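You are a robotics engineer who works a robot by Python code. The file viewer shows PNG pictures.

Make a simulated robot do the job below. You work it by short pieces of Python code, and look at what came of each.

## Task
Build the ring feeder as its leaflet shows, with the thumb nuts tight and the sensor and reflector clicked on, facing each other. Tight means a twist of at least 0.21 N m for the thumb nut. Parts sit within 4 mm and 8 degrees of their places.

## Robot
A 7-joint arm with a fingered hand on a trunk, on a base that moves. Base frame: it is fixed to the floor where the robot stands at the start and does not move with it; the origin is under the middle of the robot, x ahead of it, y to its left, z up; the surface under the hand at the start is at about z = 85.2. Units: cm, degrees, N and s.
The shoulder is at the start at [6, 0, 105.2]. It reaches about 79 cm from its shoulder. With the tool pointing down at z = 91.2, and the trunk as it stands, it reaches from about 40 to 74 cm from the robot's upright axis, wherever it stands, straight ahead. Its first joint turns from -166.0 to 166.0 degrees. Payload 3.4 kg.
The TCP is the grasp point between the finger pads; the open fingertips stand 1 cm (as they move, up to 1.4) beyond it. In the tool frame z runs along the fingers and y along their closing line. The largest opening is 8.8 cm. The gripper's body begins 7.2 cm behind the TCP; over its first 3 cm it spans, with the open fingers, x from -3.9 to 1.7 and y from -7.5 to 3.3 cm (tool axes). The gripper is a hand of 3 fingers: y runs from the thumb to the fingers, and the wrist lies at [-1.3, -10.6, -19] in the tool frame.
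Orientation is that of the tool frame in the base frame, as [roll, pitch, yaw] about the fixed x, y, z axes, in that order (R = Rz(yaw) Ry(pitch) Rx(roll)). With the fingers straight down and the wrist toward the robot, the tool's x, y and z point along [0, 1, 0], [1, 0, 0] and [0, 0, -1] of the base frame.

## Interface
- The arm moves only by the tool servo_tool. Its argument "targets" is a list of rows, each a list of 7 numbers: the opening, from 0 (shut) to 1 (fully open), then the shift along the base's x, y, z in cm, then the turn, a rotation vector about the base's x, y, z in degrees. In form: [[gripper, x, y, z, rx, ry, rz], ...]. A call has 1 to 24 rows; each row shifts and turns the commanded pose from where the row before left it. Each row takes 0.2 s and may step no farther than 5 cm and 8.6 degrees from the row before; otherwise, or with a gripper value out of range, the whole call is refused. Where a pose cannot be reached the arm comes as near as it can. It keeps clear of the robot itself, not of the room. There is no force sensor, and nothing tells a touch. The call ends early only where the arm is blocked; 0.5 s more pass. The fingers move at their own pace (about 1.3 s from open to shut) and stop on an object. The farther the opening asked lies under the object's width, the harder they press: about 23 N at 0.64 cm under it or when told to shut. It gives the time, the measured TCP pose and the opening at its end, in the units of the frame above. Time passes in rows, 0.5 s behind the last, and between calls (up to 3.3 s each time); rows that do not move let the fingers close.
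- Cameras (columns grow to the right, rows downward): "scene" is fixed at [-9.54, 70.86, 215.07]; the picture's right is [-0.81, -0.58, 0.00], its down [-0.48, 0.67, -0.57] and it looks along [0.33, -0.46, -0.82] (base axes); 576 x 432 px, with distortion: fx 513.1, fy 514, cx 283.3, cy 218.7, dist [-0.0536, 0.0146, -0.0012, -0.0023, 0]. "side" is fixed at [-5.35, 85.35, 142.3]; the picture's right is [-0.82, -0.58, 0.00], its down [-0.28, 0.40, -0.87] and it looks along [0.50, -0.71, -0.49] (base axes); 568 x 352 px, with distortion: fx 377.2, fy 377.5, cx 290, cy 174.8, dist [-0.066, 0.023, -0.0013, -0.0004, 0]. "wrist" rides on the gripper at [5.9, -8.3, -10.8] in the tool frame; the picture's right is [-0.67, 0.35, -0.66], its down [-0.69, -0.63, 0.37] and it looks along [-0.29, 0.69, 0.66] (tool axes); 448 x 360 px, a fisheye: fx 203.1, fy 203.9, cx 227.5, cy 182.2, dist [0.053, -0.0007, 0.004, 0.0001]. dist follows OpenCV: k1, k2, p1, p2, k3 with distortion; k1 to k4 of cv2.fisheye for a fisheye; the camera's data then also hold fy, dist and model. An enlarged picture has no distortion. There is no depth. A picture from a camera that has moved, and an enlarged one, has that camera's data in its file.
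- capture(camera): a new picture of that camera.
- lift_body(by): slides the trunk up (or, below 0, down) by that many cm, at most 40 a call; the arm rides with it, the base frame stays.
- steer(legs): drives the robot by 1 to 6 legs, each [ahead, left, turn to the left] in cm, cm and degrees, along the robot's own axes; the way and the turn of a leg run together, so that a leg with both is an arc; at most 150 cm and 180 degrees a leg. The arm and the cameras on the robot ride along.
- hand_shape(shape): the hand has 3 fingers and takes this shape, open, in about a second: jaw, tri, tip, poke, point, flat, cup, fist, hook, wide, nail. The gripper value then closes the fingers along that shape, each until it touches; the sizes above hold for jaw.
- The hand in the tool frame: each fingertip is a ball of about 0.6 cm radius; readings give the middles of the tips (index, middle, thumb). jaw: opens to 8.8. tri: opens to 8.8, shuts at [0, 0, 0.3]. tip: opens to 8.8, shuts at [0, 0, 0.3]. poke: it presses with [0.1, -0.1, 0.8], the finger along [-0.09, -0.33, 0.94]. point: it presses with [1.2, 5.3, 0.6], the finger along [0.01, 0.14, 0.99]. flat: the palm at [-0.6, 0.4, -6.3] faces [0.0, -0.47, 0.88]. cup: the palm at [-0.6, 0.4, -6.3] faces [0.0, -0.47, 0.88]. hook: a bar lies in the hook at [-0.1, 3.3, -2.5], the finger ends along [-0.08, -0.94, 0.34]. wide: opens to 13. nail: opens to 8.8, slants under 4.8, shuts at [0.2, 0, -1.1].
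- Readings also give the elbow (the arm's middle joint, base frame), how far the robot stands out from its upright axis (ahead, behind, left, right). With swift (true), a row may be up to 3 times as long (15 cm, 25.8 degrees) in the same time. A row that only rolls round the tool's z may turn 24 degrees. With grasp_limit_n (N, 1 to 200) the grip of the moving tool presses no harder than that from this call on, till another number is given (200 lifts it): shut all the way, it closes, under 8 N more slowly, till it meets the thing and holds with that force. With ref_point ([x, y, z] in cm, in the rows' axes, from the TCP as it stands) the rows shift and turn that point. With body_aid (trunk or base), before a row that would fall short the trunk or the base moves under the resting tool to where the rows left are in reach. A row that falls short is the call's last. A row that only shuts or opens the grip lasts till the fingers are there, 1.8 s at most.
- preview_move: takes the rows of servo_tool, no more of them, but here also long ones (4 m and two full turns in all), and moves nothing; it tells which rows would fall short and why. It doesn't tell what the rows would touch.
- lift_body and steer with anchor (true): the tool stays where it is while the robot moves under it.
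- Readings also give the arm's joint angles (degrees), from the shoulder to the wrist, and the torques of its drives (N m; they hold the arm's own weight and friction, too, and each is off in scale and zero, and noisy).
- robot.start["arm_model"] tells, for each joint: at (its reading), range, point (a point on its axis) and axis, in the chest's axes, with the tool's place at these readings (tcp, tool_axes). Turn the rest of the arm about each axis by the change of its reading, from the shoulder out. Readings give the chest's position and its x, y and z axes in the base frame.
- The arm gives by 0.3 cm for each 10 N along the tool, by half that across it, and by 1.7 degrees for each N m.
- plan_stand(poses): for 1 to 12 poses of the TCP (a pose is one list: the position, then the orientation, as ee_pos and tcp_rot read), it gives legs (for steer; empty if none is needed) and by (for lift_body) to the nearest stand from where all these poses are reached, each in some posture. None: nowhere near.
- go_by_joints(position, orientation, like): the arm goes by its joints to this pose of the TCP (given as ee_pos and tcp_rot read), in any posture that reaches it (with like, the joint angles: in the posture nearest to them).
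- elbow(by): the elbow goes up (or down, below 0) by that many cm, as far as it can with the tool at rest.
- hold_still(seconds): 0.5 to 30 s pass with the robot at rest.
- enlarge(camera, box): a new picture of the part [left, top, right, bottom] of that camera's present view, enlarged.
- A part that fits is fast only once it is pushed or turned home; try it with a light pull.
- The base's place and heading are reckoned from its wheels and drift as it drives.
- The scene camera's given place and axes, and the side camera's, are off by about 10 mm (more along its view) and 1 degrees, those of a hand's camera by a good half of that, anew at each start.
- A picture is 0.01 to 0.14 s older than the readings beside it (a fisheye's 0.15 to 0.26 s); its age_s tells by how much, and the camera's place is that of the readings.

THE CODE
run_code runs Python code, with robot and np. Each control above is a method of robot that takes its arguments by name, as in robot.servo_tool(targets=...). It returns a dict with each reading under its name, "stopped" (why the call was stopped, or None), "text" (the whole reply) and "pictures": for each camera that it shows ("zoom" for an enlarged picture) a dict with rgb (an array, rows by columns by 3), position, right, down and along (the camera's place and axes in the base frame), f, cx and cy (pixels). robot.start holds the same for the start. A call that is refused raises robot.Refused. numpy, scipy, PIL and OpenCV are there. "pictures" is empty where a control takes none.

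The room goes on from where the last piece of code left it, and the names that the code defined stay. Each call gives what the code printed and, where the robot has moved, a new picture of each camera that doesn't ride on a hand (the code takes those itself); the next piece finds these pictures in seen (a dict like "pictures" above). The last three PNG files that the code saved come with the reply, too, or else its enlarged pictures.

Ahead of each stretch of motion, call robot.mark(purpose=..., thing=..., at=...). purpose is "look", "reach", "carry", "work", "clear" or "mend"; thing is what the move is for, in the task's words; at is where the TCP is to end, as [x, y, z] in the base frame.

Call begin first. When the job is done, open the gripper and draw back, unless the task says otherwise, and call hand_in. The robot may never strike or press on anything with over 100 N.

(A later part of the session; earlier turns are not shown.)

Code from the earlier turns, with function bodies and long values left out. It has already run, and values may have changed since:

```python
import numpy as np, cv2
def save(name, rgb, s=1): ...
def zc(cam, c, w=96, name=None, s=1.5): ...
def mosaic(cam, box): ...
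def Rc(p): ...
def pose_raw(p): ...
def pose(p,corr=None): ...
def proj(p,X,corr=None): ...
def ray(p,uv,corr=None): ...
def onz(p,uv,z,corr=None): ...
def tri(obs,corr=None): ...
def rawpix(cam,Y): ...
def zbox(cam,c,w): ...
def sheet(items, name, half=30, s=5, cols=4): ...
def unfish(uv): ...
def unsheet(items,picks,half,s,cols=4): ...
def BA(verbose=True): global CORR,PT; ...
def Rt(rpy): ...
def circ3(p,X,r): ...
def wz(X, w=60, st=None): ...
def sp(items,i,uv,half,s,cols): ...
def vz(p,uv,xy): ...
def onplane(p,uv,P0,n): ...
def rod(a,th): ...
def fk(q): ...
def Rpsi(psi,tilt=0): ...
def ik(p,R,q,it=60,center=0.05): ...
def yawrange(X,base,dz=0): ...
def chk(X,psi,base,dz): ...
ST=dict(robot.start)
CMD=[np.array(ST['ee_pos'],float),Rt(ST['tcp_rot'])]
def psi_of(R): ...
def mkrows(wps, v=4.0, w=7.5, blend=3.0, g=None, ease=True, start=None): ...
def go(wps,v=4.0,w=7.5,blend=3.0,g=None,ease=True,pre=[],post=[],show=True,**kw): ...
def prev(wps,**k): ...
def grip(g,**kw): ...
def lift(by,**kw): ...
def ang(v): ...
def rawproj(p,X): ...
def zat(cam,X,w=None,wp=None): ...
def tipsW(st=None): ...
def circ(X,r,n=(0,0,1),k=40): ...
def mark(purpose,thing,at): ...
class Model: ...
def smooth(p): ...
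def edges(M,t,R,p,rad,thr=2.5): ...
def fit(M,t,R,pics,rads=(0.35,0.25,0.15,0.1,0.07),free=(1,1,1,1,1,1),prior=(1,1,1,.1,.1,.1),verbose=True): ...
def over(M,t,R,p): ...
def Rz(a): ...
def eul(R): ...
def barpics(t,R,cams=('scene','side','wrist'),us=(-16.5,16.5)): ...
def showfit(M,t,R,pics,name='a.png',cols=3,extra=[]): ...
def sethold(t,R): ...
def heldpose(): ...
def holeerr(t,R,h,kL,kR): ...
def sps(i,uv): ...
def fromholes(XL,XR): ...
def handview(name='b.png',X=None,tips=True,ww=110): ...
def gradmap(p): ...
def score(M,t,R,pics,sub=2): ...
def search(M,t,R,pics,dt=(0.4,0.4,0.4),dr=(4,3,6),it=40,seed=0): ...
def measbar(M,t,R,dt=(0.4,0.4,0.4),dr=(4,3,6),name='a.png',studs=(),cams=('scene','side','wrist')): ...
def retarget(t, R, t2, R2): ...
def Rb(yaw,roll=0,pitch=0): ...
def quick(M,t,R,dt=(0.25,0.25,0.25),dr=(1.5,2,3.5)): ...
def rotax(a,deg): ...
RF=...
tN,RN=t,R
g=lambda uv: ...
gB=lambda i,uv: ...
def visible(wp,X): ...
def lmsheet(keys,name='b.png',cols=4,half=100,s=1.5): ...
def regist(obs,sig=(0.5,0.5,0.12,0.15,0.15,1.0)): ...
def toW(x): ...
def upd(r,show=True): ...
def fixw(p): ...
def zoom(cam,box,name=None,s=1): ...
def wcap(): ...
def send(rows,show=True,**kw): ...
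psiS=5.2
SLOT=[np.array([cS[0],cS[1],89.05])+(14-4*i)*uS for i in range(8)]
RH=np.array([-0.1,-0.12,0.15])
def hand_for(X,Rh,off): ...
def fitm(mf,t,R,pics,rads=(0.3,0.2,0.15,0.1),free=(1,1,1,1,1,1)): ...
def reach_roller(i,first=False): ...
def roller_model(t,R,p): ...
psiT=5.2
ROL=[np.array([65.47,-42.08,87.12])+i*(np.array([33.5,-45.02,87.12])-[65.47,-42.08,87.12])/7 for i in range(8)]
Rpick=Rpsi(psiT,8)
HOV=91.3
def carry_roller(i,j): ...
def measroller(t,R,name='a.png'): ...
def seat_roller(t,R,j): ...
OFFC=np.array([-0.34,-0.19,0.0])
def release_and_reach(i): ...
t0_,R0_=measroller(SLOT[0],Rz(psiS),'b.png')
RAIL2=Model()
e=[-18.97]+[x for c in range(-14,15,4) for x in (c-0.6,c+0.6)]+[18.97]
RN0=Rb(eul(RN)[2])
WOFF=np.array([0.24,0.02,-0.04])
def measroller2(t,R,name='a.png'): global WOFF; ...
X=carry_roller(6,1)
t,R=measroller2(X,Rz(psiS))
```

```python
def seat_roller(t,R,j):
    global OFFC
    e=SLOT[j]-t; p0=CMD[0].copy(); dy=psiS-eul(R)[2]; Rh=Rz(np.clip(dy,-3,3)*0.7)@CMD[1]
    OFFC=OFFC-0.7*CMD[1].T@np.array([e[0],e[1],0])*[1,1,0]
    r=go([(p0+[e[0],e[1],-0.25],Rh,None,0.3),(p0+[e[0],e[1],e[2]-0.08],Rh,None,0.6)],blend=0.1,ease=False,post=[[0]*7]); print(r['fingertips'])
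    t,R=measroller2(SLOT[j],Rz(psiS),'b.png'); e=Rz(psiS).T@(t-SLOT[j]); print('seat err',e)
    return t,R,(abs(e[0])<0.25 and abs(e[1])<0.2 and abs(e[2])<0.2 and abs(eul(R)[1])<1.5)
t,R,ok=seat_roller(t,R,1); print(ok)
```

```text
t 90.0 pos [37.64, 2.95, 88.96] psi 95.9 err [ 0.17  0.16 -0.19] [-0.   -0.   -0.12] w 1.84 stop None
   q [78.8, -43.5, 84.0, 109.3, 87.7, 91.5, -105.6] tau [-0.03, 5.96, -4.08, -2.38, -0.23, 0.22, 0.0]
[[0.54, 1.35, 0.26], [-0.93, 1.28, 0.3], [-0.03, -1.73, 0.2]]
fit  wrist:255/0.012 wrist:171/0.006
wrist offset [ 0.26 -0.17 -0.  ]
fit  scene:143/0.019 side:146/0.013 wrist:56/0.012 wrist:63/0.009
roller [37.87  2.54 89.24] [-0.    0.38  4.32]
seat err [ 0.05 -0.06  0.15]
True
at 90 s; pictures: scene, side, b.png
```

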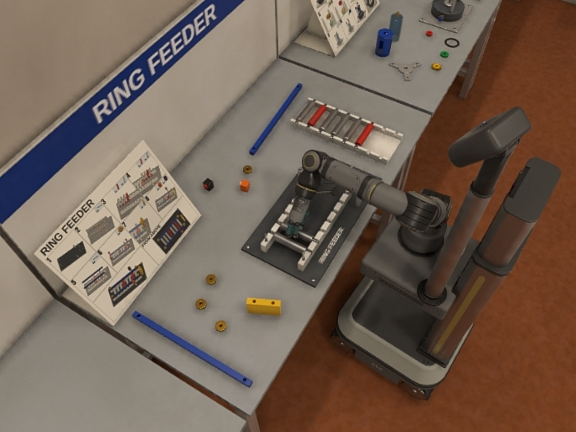

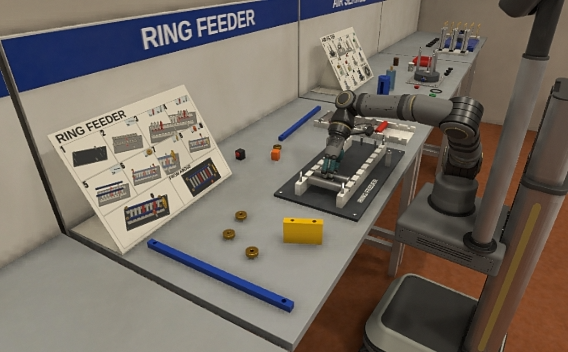

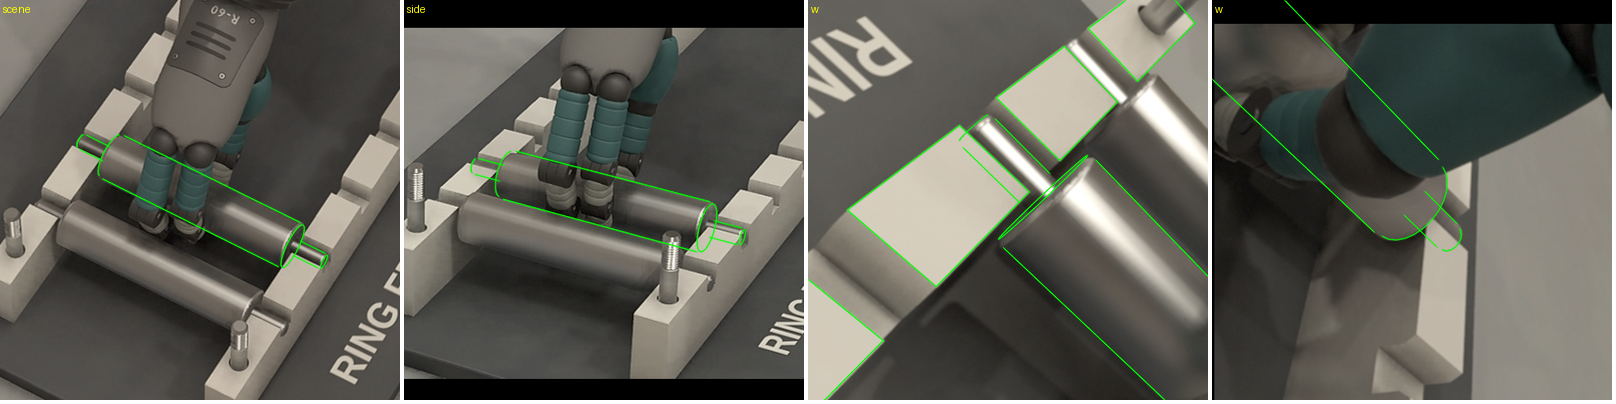

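```python
def release_and_reach(i,tilt=8):
    p0=CMD[0].copy(); y=CMD[1][:,1].copy(); y[2]=0; d=-0.28*y
    mark('clear','roller',(p0[0],p0[1],94.8))
    send([[0.34,d[0]/2,d[1]/2,0,0,0,0],[0.34,d[0]/2,d[1]/2,0,0,0,0],[0.34,0,0,0,0,0,0]],show=False)
    Rk=Rpsi(psiT,tilt)
    P_=hand_for(ROL[i],Rk,RH+[0,-0.05,0.0]); mark('reach','roller',P_); p0=CMD[0].copy()
    wps=[((p0[0],p0[1],95.2),CMD[1],None,3),((P_[0],P_[1],95.0),Rk,None,4.6),(P_,Rk,None,2.2)]
    return go(wps,w=8.2,blend=2.5)
def carry_roller(i,j,tilt=8):
    r=grip(0.0,grasp_limit_n=9,show=False); print('grip',r['width'],r['fingertips'])
    assert 1.3<r['width']<2.5
    off=CMD[1].T@(ROL[i]-CMD[0]); off[1]=RH[1]
    Rp=Rpsi(psiS+90.3,tilt); P_=hand_for(SLOT[j],Rp,off+OFFC); mark('carry','roller',P_)
    p0=CMD[0].copy(); H=np.array([P_[0],P_[1],P_[2]+HOV-SLOT[j][2]])
    wps=[((p0[0],p0[1],95.6),CMD[1],None,3),((H[0],H[1],95.6),Rp,None,4.5),(H,Rp,None,1.6)]
    r=go(wps,w=8.2,blend=2.5,post=[[0]*7]*2); print(r['fingertips'])
    return np.array([SLOT[j][0],SLOT[j][1],HOV])
r=release_and_reach(4,6)
handview('c.png')
```

```text
t 95.5 pos [47.47, -43.61, 87.14] psi 5.22 err [ 0.12  0.04 -0.15] [-0.2  -0.02  0.  ] w 2.91 stop None
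   q [130.4, -26.9, 81.8, 118.7, 76.0, 58.1, -88.7] tau [-0.58, 2.34, -1.86, -3.86, 0.46, -0.18, 0.02]
at 96 s; pictures: scene, side, c.png
```

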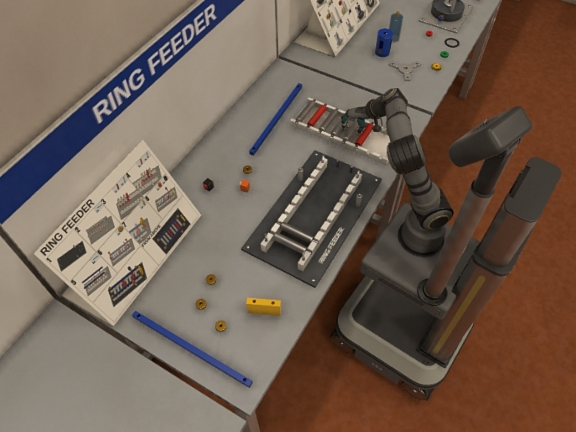

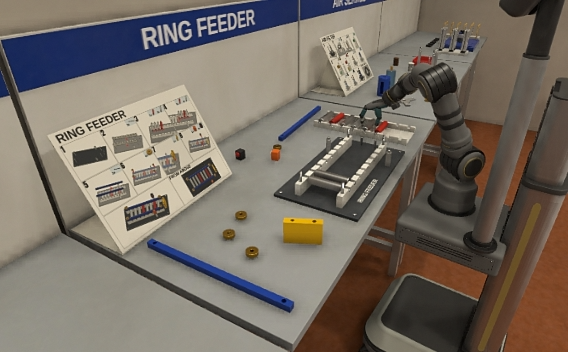

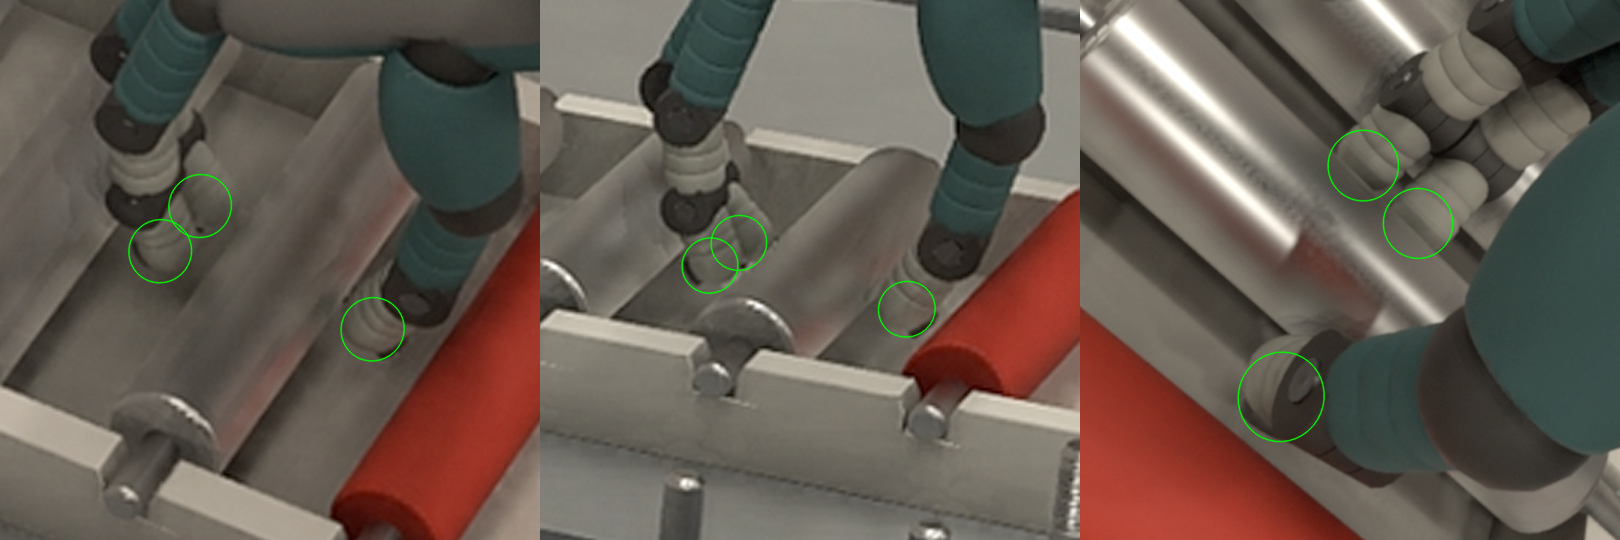

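```python
def place_roller(i,j,tilt=8):
    X=carry_roller(i,j,tilt)
    t,R=measroller2(X,Rz(psiS)); e=Rz(psiS).T@(t-X); print('err (along, across, up)',e)
    assert np.abs(e).max()<0.5 and abs(eul(R)[2]-psiS)<4 and abs(eul(R)[1])<4
    return seat_roller(t,R,j)
t,R,ok=place_roller(4,2); print(ok)
```

```text
grip 1.83 [[0.49, 1.2, 0.27], [-1.0, 1.32, 0.27], [-0.01, -1.86, 0.19]]
t 101.2 pos [37.73, -1.03, 91.31] psi 95.57 err [-0.06  0.15 -0.18] [-0.12  0.19  0.1 ] w 1.6 stop None
   q [78.8, -39.0, 78.8, 110.5, 81.7, 94.6, -107.4] tau [-0.24, 4.84, -4.17, -3.71, 0.58, 0.15, 0.05]
[[0.49, 1.2, 0.27], [-0.91, 1.24, 0.26], [-0.01, -1.81, 0.36]]
fit  wrist:325/0.011 wrist:202/0.006
wrist offset [ 0.27 -0.12  0.11]
fit  scene:163/0.016 side:172/0.011 wrist:64/0.012 wrist:55/0.032
roller [38.07 -1.6  91.39] [-0.    0.13  6.61]
err (along, across, up) [-0.12 -0.19  0.09]
t 102.5 pos [38.26, -1.09, 89.16] psi 94.5 err [ 0.37 -0.11  0.05] [ 0.1   0.01 -0.01] w 1.79 stop None
   q [79.8, -39.4, 81.7, 113.1, 83.3, 91.7, -109.6] tau [0.47, 4.03, -2.02, -2.08, -0.29, -0.37, 0.01]
[[0.49, 1.2, 0.27], [-0.94, 1.32, 0.38], [0.04, -1.67, 0.2]]
fit  wrist:280/0.006 wrist:170/0.006
wrist offset [ 0.25 -0.21 -0.05]
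fit  scene:111/0.020 side:123/0.019 wrist:30/0.012 wrist:47/0.014
roller [38.32 -1.46 89.02] [ 0.01 -1.68  4.69]
seat err [ 0.14 -0.08 -0.07]
False
at 103 s; pictures: scene, side, a.png, b.png
```

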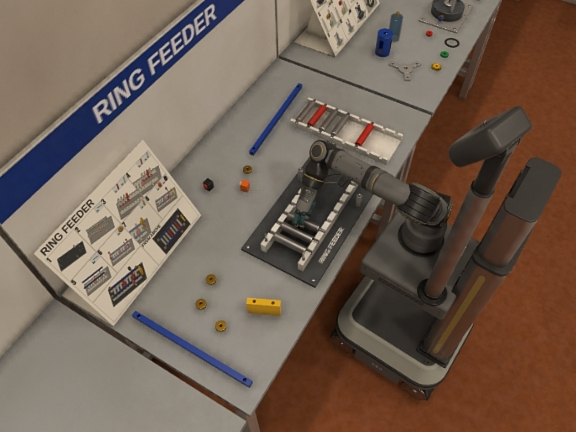

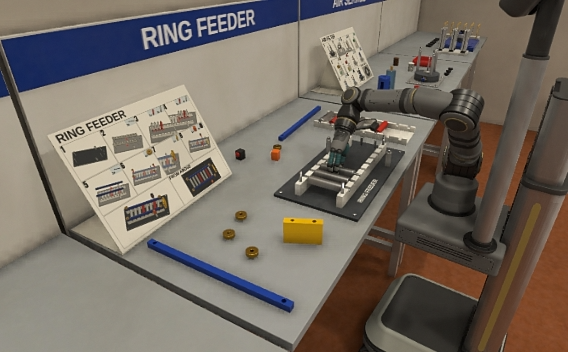

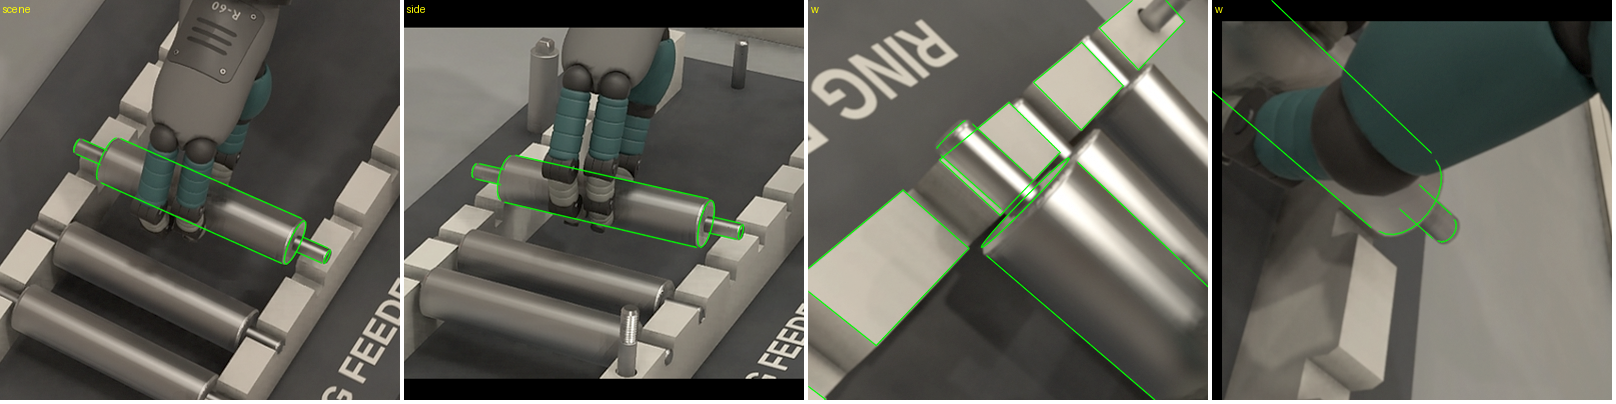

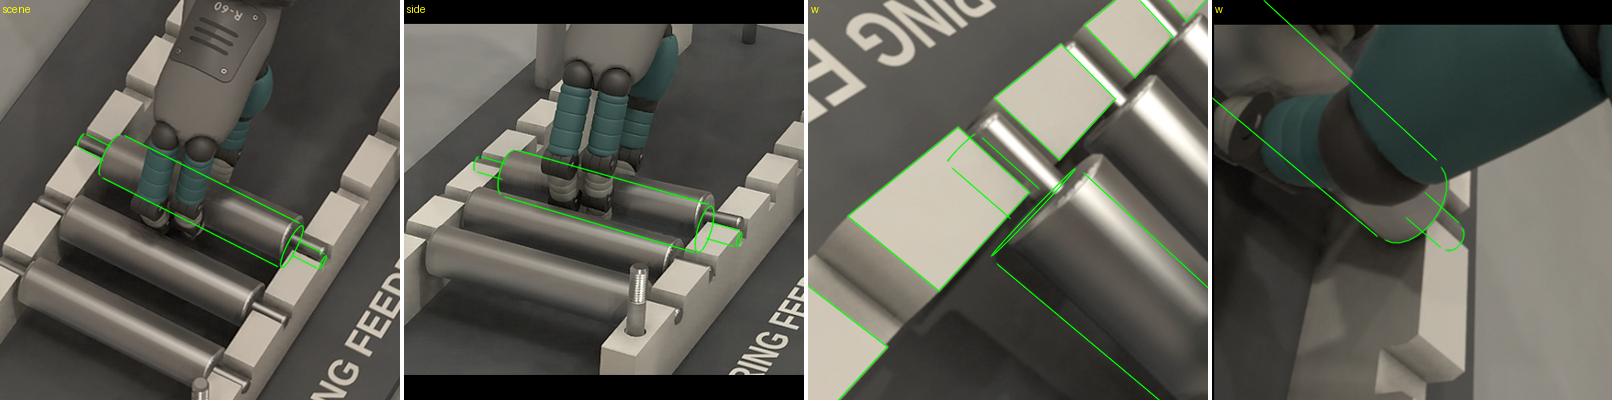

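```python
t,R=measroller2(SLOT[2]+[0,0,0.35],Rb(psiS,0,3),'a.png'); print(Rz(psiS).T@(t-SLOT[2]))
it=[]
for cam in ('scene','side'):
    p=zat(cam,SLOT[2])
    for s in (1,-1): it.append((cam,p,proj(p,SLOT[2]+Rz(psiS)@[5.8*s,0,0.3])))
sheet(it,'b.png',half=40,s=5,cols=4)
```

```text
fit  wrist:299/0.006 wrist:173/0.006
wrist offset [ 0.25 -0.2  -0.06]
fit  scene:153/0.014 side:138/0.012 wrist:66/0.010 wrist:61/0.018
roller [38.31 -1.45 89.36] [-0.01  2.01  5.  ]
[ 0.13 -0.07  0.27]
at 103 s; pictures: a.png, b.png
```

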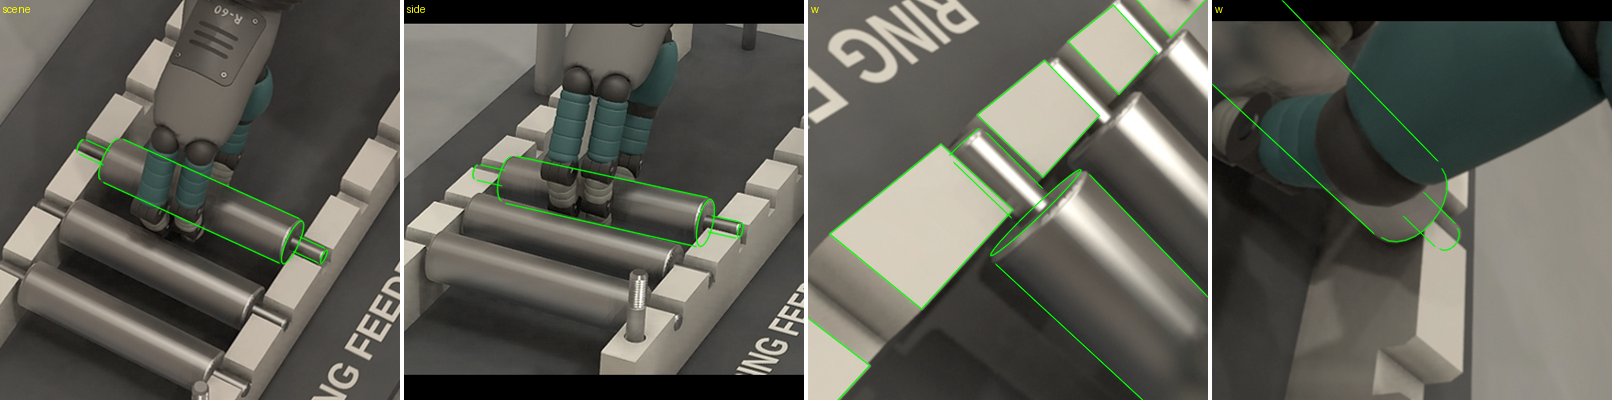

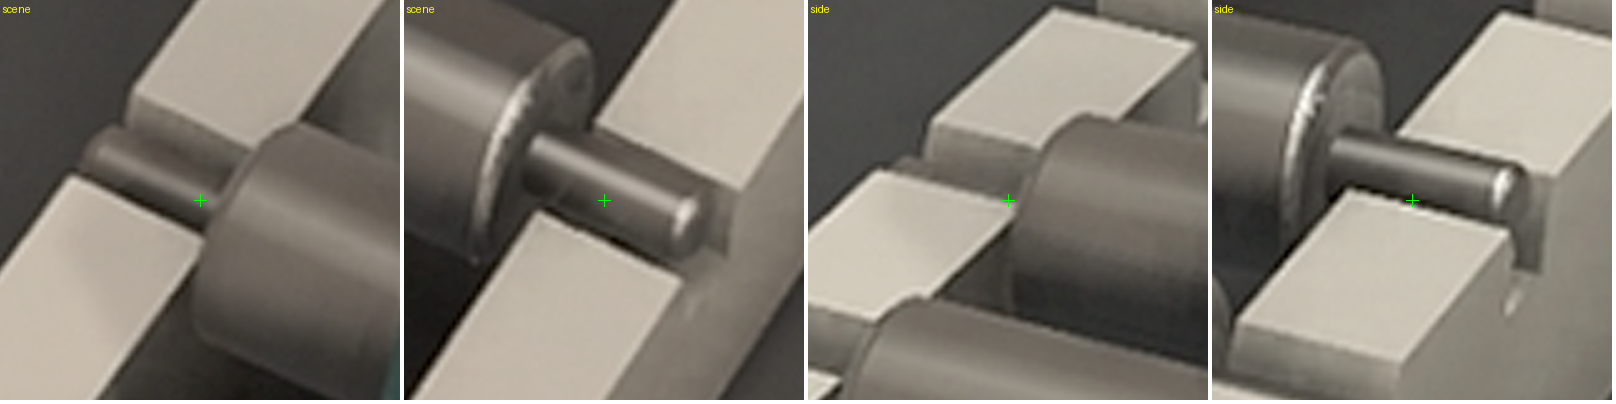

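```python
def release(extra=(0,0,0)):
    y=CMD[1][:,1].copy(); y[2]=0; d=-0.28*y+np.array(extra)
    mark('clear','roller',(CMD[0][0],CMD[0][1],94.8))
    return send([[0.34,d[0]/2,d[1]/2,0,0,0,0],[0.34,d[0]/2,d[1]/2,0,0,0,0],[0.34,0,0,0,0,0,0]],show=False)
def reach_roller(i,tilt=8):
    Rk=Rpsi(psiT,tilt)
    P_=hand_for(ROL[i],Rk,RH+[0,-0.05,0.0]); mark('reach','roller',P_); p0=CMD[0].copy()
    wps=[((p0[0],p0[1],95.2),CMD[1],None,3),((P_[0],P_[1],95.0),Rk,None,4.6),(P_,Rk,None,2.2)]
    rows=mkrows(wps,w=8.2,blend=2.5); tx=robot.preview_move(targets=rows[:24])['text']; assert tx.startswith('every row'),tx
    return send(rows)
def seatview(j,name='b.png'):
    it=[]
    for cam in ('scene','side'):
        p=zat(cam,SLOT[j])
        for s in (1,-1): it.append((cam,p,proj(p,SLOT[j]+Rz(psiS)@[5.8*s,0,0.3]),over(roller_model(SLOT[j],Rz(psiS),p),SLOT[j],Rz(psiS),p)))
    sheet(it,name,half=40,s=4,cols=4)
r=release((-0.15,0,0))
seatview(2)
```

```text
at 104 s; pictures: scene, side, b.png
```

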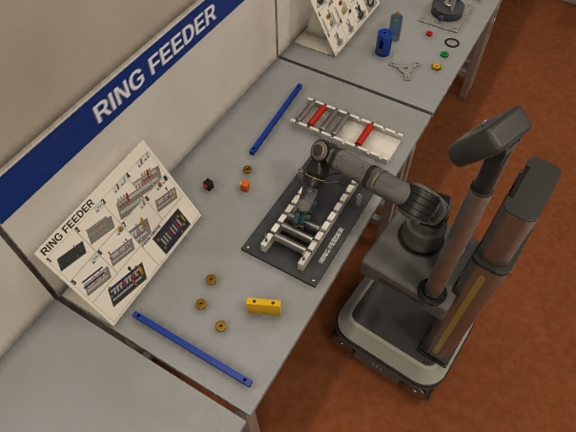

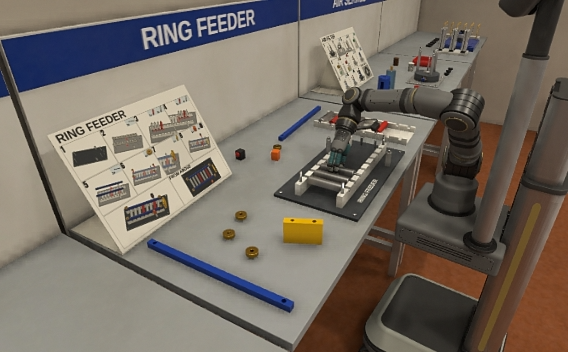

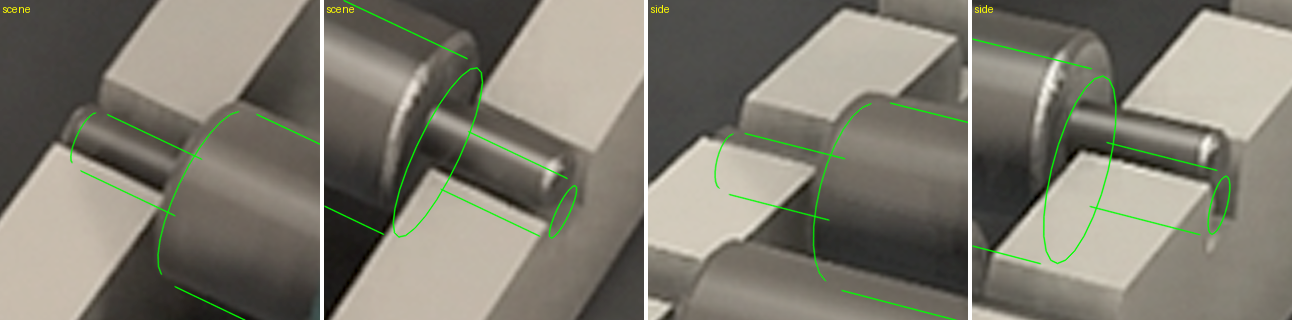

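```python
t,R=measroller2(t,R,'a.png'); print(Rz(psiS).T@(t-SLOT[2]),Rz(psiS).T@(t+R@[-6.2,0,0]-SLOT[2]),Rz(psiS).T@(t+R@[6.2,0,0]-SLOT[2]))
wp=wcap(); p=zat('wrist',t+R@[-6,0,0],70,wp); save('b.png',p['rgb'],2)
handview('c.png'); print(ST['fingertips'],ST['joint torques'])
```

```text
fit  wrist:311/0.010 wrist:178/0.008
wrist offset [ 0.14 -0.14  0.02]
fit  scene:146/0.015 side:135/0.013 wrist:65/0.013 wrist:39/0.010
roller [38.28 -1.44 89.36] [-0.01  2.05  5.02]
[ 0.1  -0.06  0.27] [-6.09 -0.04  0.5 ] [ 6.3  -0.08  0.05]
[[0.56, 1.92, 0.45], [-0.92, 1.87, 0.3], [0.03, -2.1, 0.21]] [-1.88, 4.27, -1.37, -3.06, 0.1, 0.73, 0.13]
at 104 s; pictures: a.png, b.png, c.png
```

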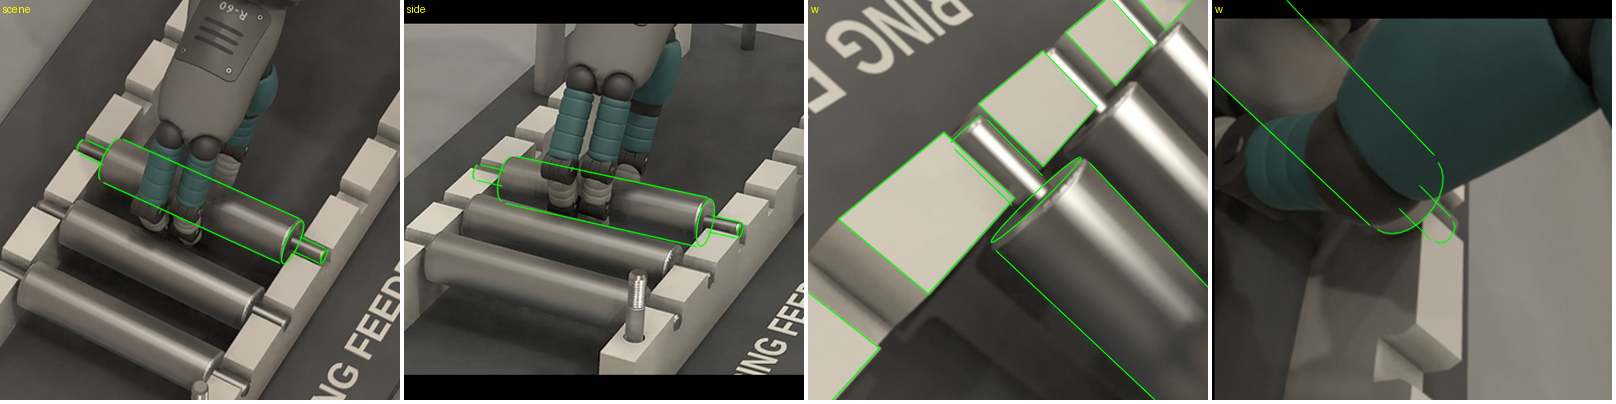

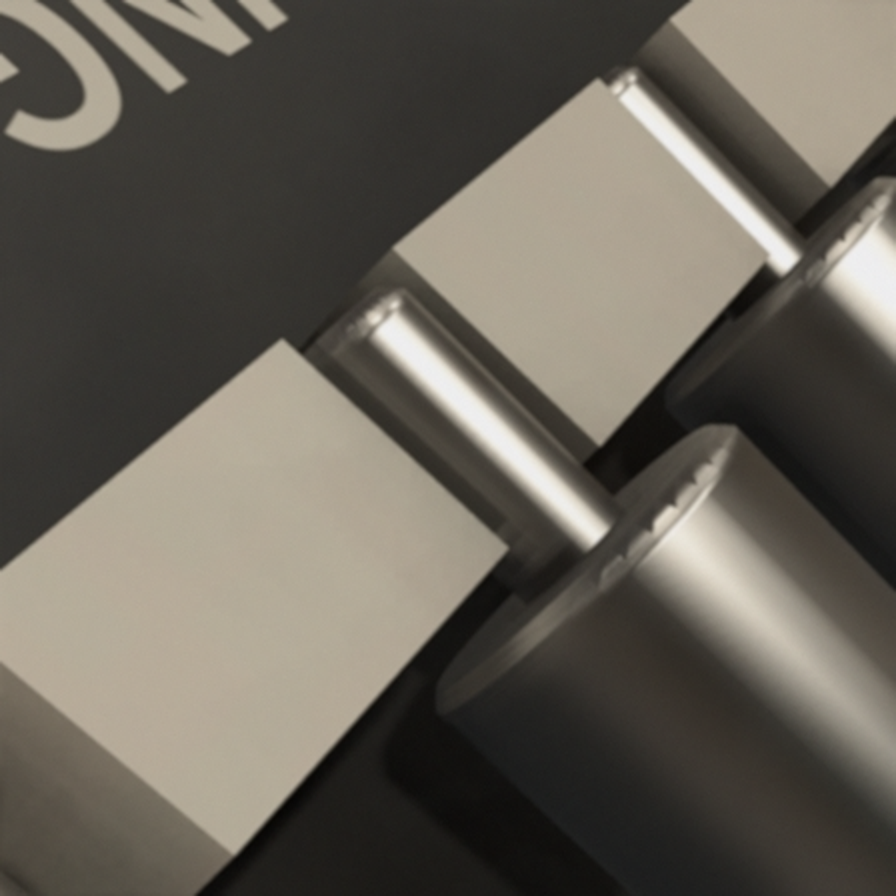

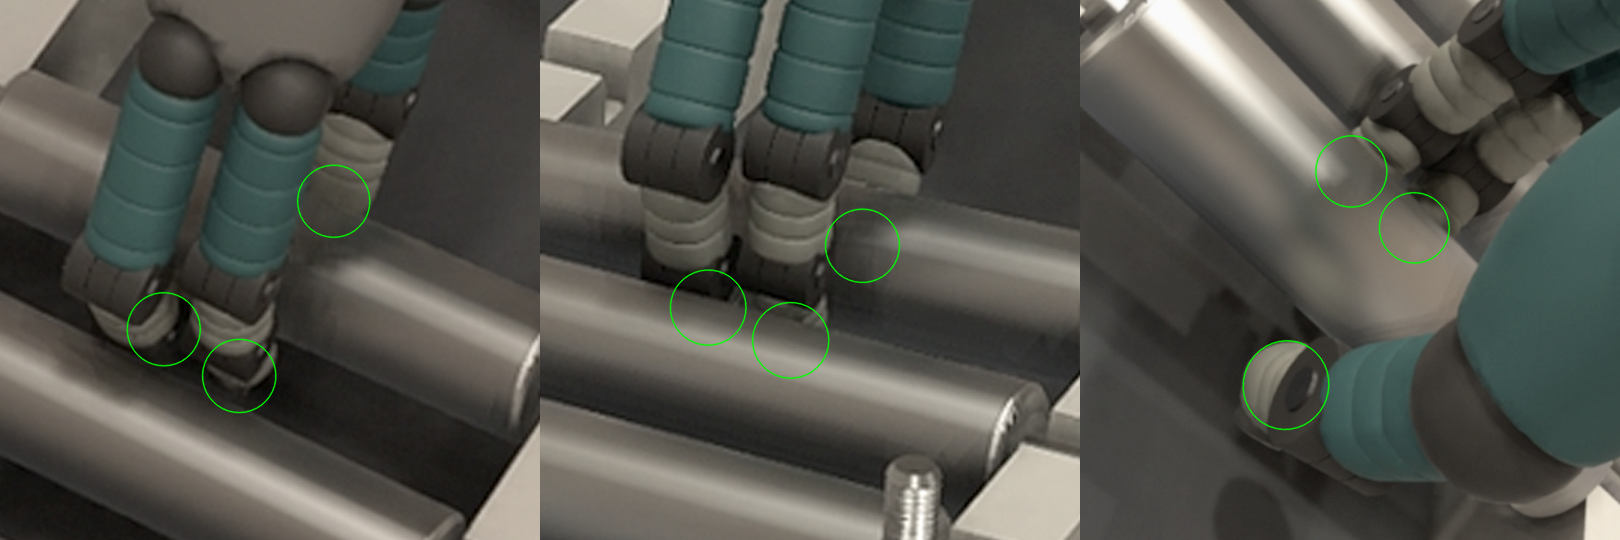

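```python
p0=CMD[0].copy(); y=CMD[1][:,1].copy(); y[2]=0
r=go([(p0+[0,0,3.6]-0.1*y,CMD[1])],v=1.2); print(r['fingertips'])
seatview(2)
```

```text
t 105.3 pos [37.85, -1.27, 92.45] psi 94.59 err [ 0.08  0.08 -0.26] [-0.11  0.09  0.09] w 2.95 stop None
   q [77.9, -38.2, 77.0, 109.4, 80.7, 94.7, -105.3] tau [0.3, 5.16, -3.66, -3.97, 0.38, 0.21, 0.1]
[[0.42, 2.06, 0.43], [-0.86, 2.1, 0.42], [0.03, -2.1, 0.21]]
at 105 s; pictures: scene, side, b.png
```

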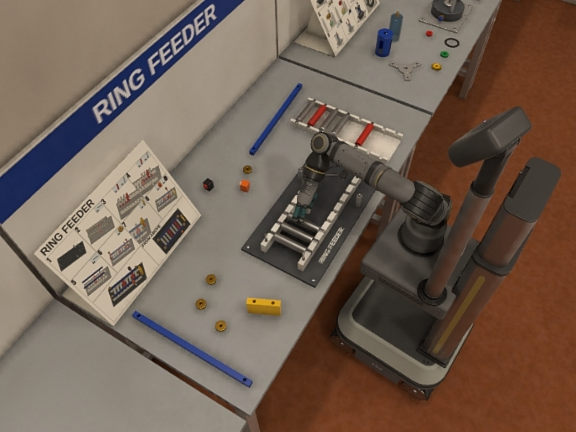

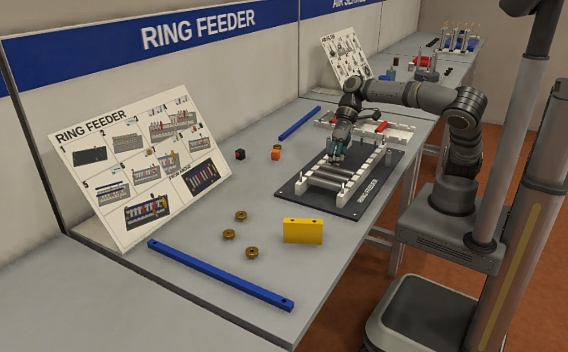

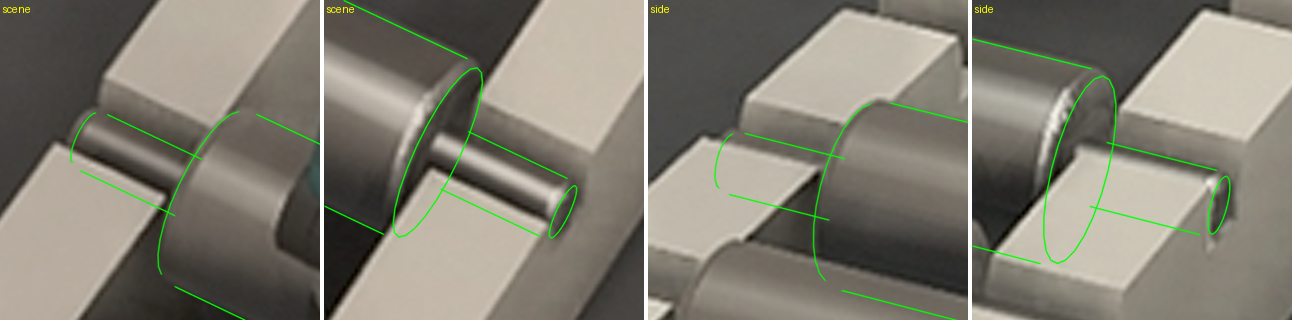

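```python
RH=np.array([-0.1,-0.2,0.25]); OFFC=np.array([-0.30,-0.2,0.0])
r=reach_roller(5,8)
t,R,ok=place_roller(5,3,15); print(ok)
```

```text
t 109.3 pos [43.03, -44.11, 87.37] psi 5.2 err [ 0.19 -0.05 -0.03] [-0.03  0.3   0.  ] w 2.97 stop None
   q [114.9, -21.1, 63.2, 126.7, 71.7, 56.9, -93.8] tau [-0.17, 0.0, -1.87, -4.73, 0.46, 0.08, 0.11]
grip 1.77 [[0.5, 1.02, 0.29], [-0.89, 1.15, 0.24], [-0.01, -2.09, 0.28]]
t 116.0 pos [38.35, -5.11, 91.31] psi 95.35 err [ 0.24 -0.02 -0.34] [-0.28 -0.23 -0.2 ] w 1.73 stop None
   q [81.8, -29.4, 79.1, 115.6, 78.4, 93.7, -115.3] tau [0.18, 3.58, -3.05, -4.33, 0.54, 0.33, 0.08]
[[0.5, 1.02, 0.29], [-0.89, 1.15, 0.24], [-0.03, -1.95, 0.32]]
fit  wrist:376/0.012 wrist:207/0.011
wrist offset [ 0.2  -0.05  0.  ]
fit  scene:190/0.012 side:197/0.011 wrist:75/0.018 wrist:44/0.027
roller [38.32 -5.66 90.98] [0.   0.08 5.55]
err (along, across, up) [-0.24 -0.26 -0.32]
t 117.4 pos [38.62, -4.75, 89.57] psi 95.35 err [ 0.3   0.06 -0.1 ] [-0.18 -0.22  0.05] w 1.6 stop None
   q [84.8, -30.2, 83.2, 117.0, 79.9, 92.3, -117.8] tau [0.07, 4.15, -2.86, -3.81, 0.51, 0.22, 0.04]
[[0.45, 1.14, 0.4], [-0.94, 1.24, 0.42], [-0.03, -1.95, 0.32]]
fit  wrist:290/0.009 wrist:165/0.007
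wrist offset [ 0.24 -0.15  0.09]
fit  scene:160/0.012 side:119/0.023 wrist:53/0.017 wrist:32/0.026
roller [38.53 -5.32 89.31] [-0.   -1.62  5.39]
seat err [-0.    0.05  0.22]
False
at 117 s; pictures: scene, side, a.png, b.png
```

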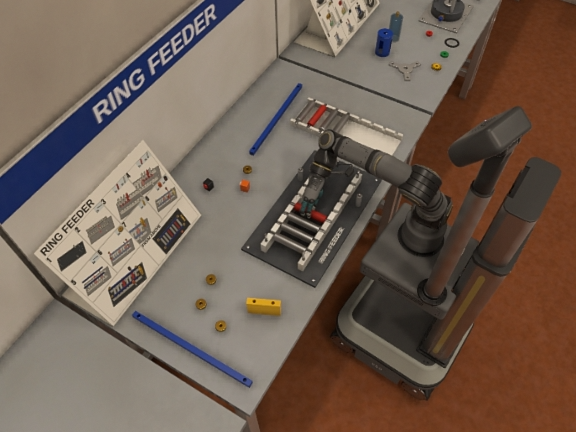

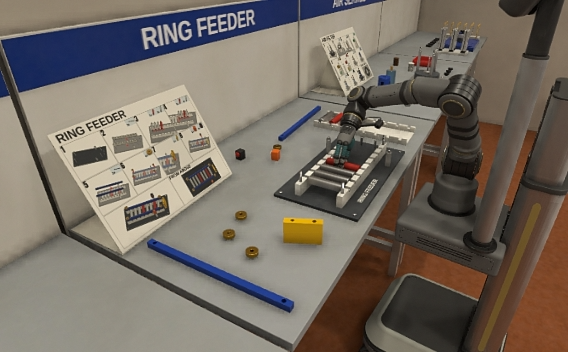

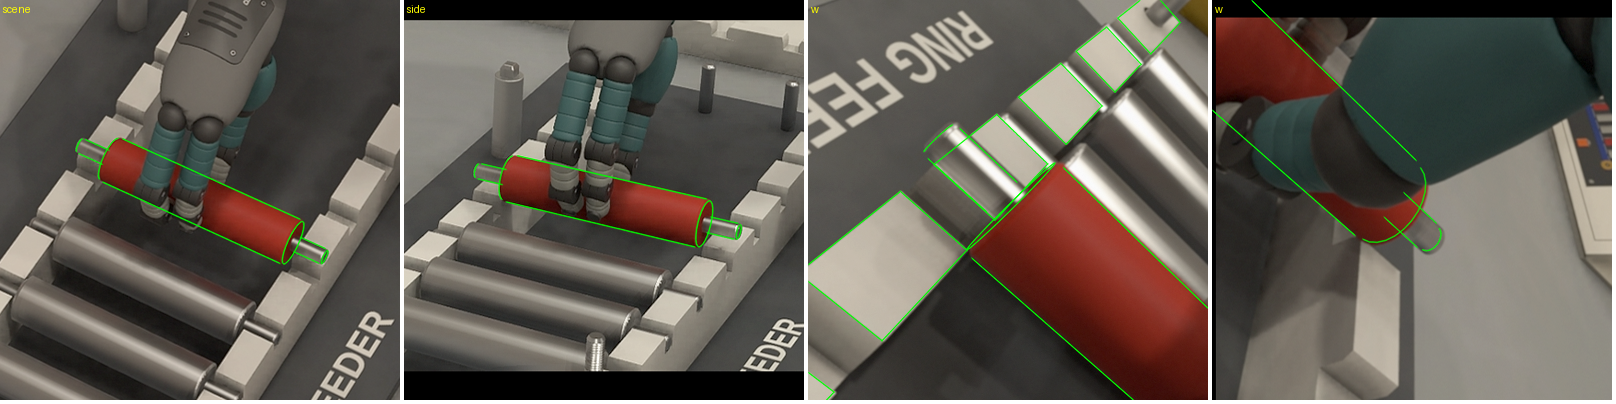

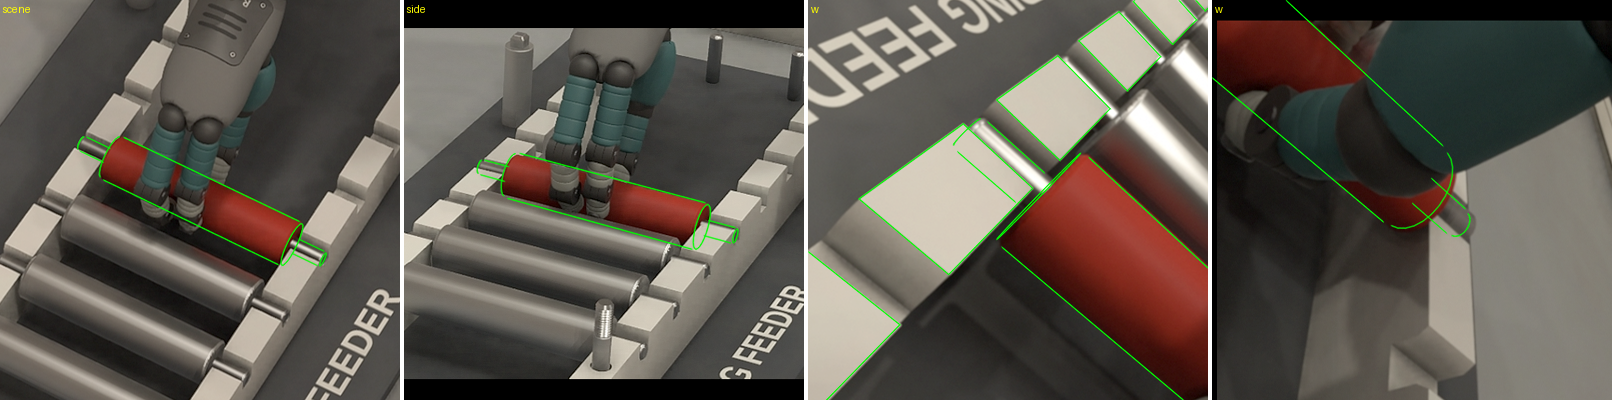

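```python
r=go([(CMD[0]+[0,0,-0.22],CMD[1])],v=0.3,show=False)
release(); r=reach_roller(3,8)
seatview(3)
```

```text
t 123.4 pos [52.2, -43.31, 87.36] psi 5.4 err [ 0.23 -0.09 -0.04] [ 0.02 -0.2   0.2 ] w 3.12 stop None
   q [140.4, -30.0, 94.0, 111.2, 80.9, 57.0, -86.3] tau [-0.03, 3.86, -1.94, -4.15, 0.35, -0.02, 0.03]
at 123 s; pictures: scene, side, b.png
```

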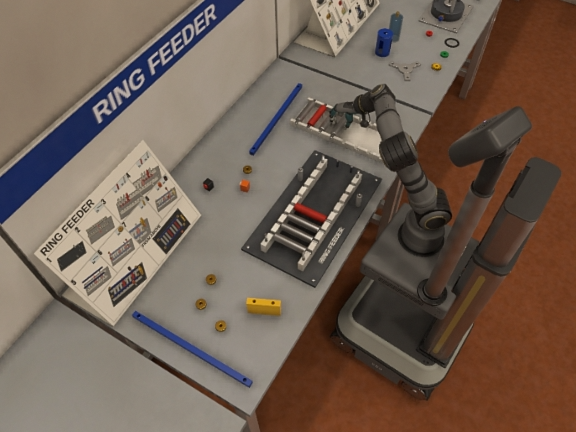

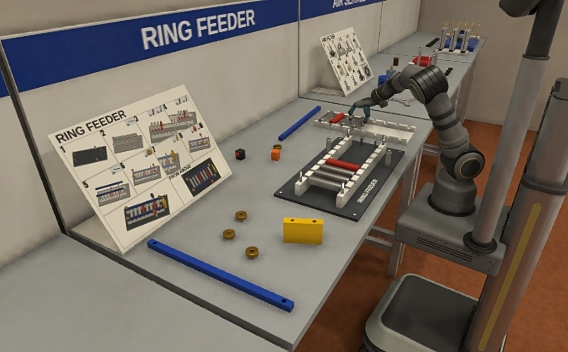

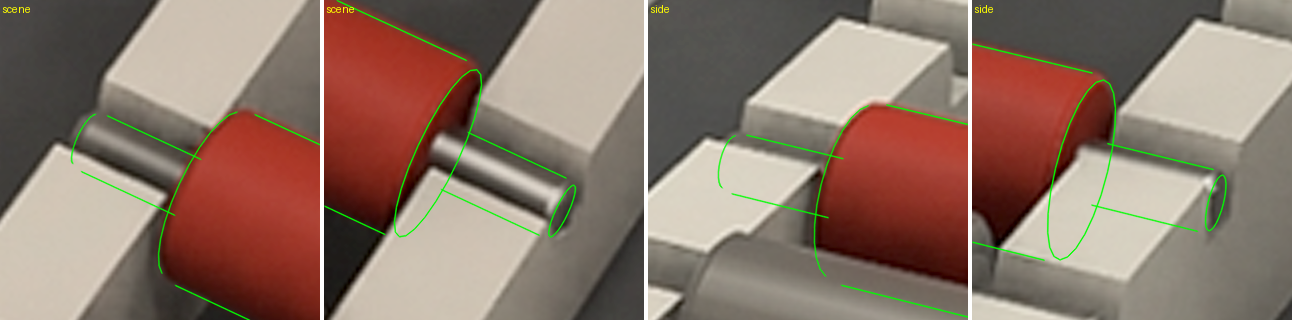

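```python
HOV=91.5
def seat_roller(t,R,j):
    global OFFC
    e=SLOT[j]-t; p0=CMD[0].copy(); dy=psiS-eul(R)[2]; Rh=Rz(np.clip(dy,-3,3)*0.7)@CMD[1]
    OFFC=OFFC-0.6*CMD[1].T@np.array([e[0],e[1],0])*[1,1,0]
    e[:2]*=0.85
    r=go([(p0+[e[0],e[1],-0.25],Rh,None,0.3),(p0+[e[0],e[1],e[2]-0.2],Rh,None,0.6)],blend=0.1,ease=False,post=[[0]*7]); print(r['fingertips'])
    t,R=measroller2(SLOT[j]+[0,0,0.1],Rz(psiS),'b.png'); e=Rz(psiS).T@(t-SLOT[j]); print('seat err',e)
    return t,R,(abs(e[0])<0.25 and abs(e[1])<0.2 and abs(e[2])<0.25 and abs(eul(R)[1])<2)
t,R,ok=place_roller(3,4,15); print(ok)
```

```text
grip 1.7 [[0.5, 1.06, 0.25], [-0.98, 1.12, 0.26], [-0.05, -2.1, 0.36]]
t 129.0 pos [38.76, -8.86, 91.74] psi 95.45 err [ 0.14  0.03 -0.15] [-0.32  0.17  0.  ] w 1.55 stop None
   q [83.6, -20.1, 78.8, 115.0, 69.2, 91.4, -116.4] tau [-0.25, 1.97, -2.3, -4.51, 0.62, 0.32, 0.08]
[[0.5, 1.06, 0.25], [-0.98, 1.12, 0.26], [-0.1, -2.1, 0.29]]
fit  wrist:400/0.012 wrist:224/0.013
wrist offset [ 0.22 -0.18 -0.04]
fit  scene:170/0.012 side:186/0.014 wrist:71/0.015 wrist:37/0.023
roller [38.89 -9.54 91.6 ] [ 0.   -0.06  4.59]
err (along, across, up) [-0.02 -0.18  0.1 ]
t 130.6 pos [38.88, -8.77, 89.3] psi 95.97 err [ 0.26 -0.03  0.12] [-0.31  0.07  0.08] w 1.55 stop None
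   q [89.6, -19.9, 86.2, 117.4, 69.9, 88.7, -120.4] tau [0.98, 2.41, -1.57, -3.51, -0.25, -0.31, -0.01]
[[0.5, 1.06, 0.25], [-0.98, 1.12, 0.26], [-0.03, -2.03, 0.24]]
fit  wrist:323/0.010 wrist:177/0.007
wrist offset [ 0.22 -0.04  0.11]
fit  scene:120/0.016 side:113/0.018 wrist:53/0.009 wrist:38/0.018
roller [38.97 -9.3  89.16] [-0.   -0.29  5.44]
seat err [0.07 0.05 0.07]
True
at 131 s; pictures: scene, side, a.png, b.png
```

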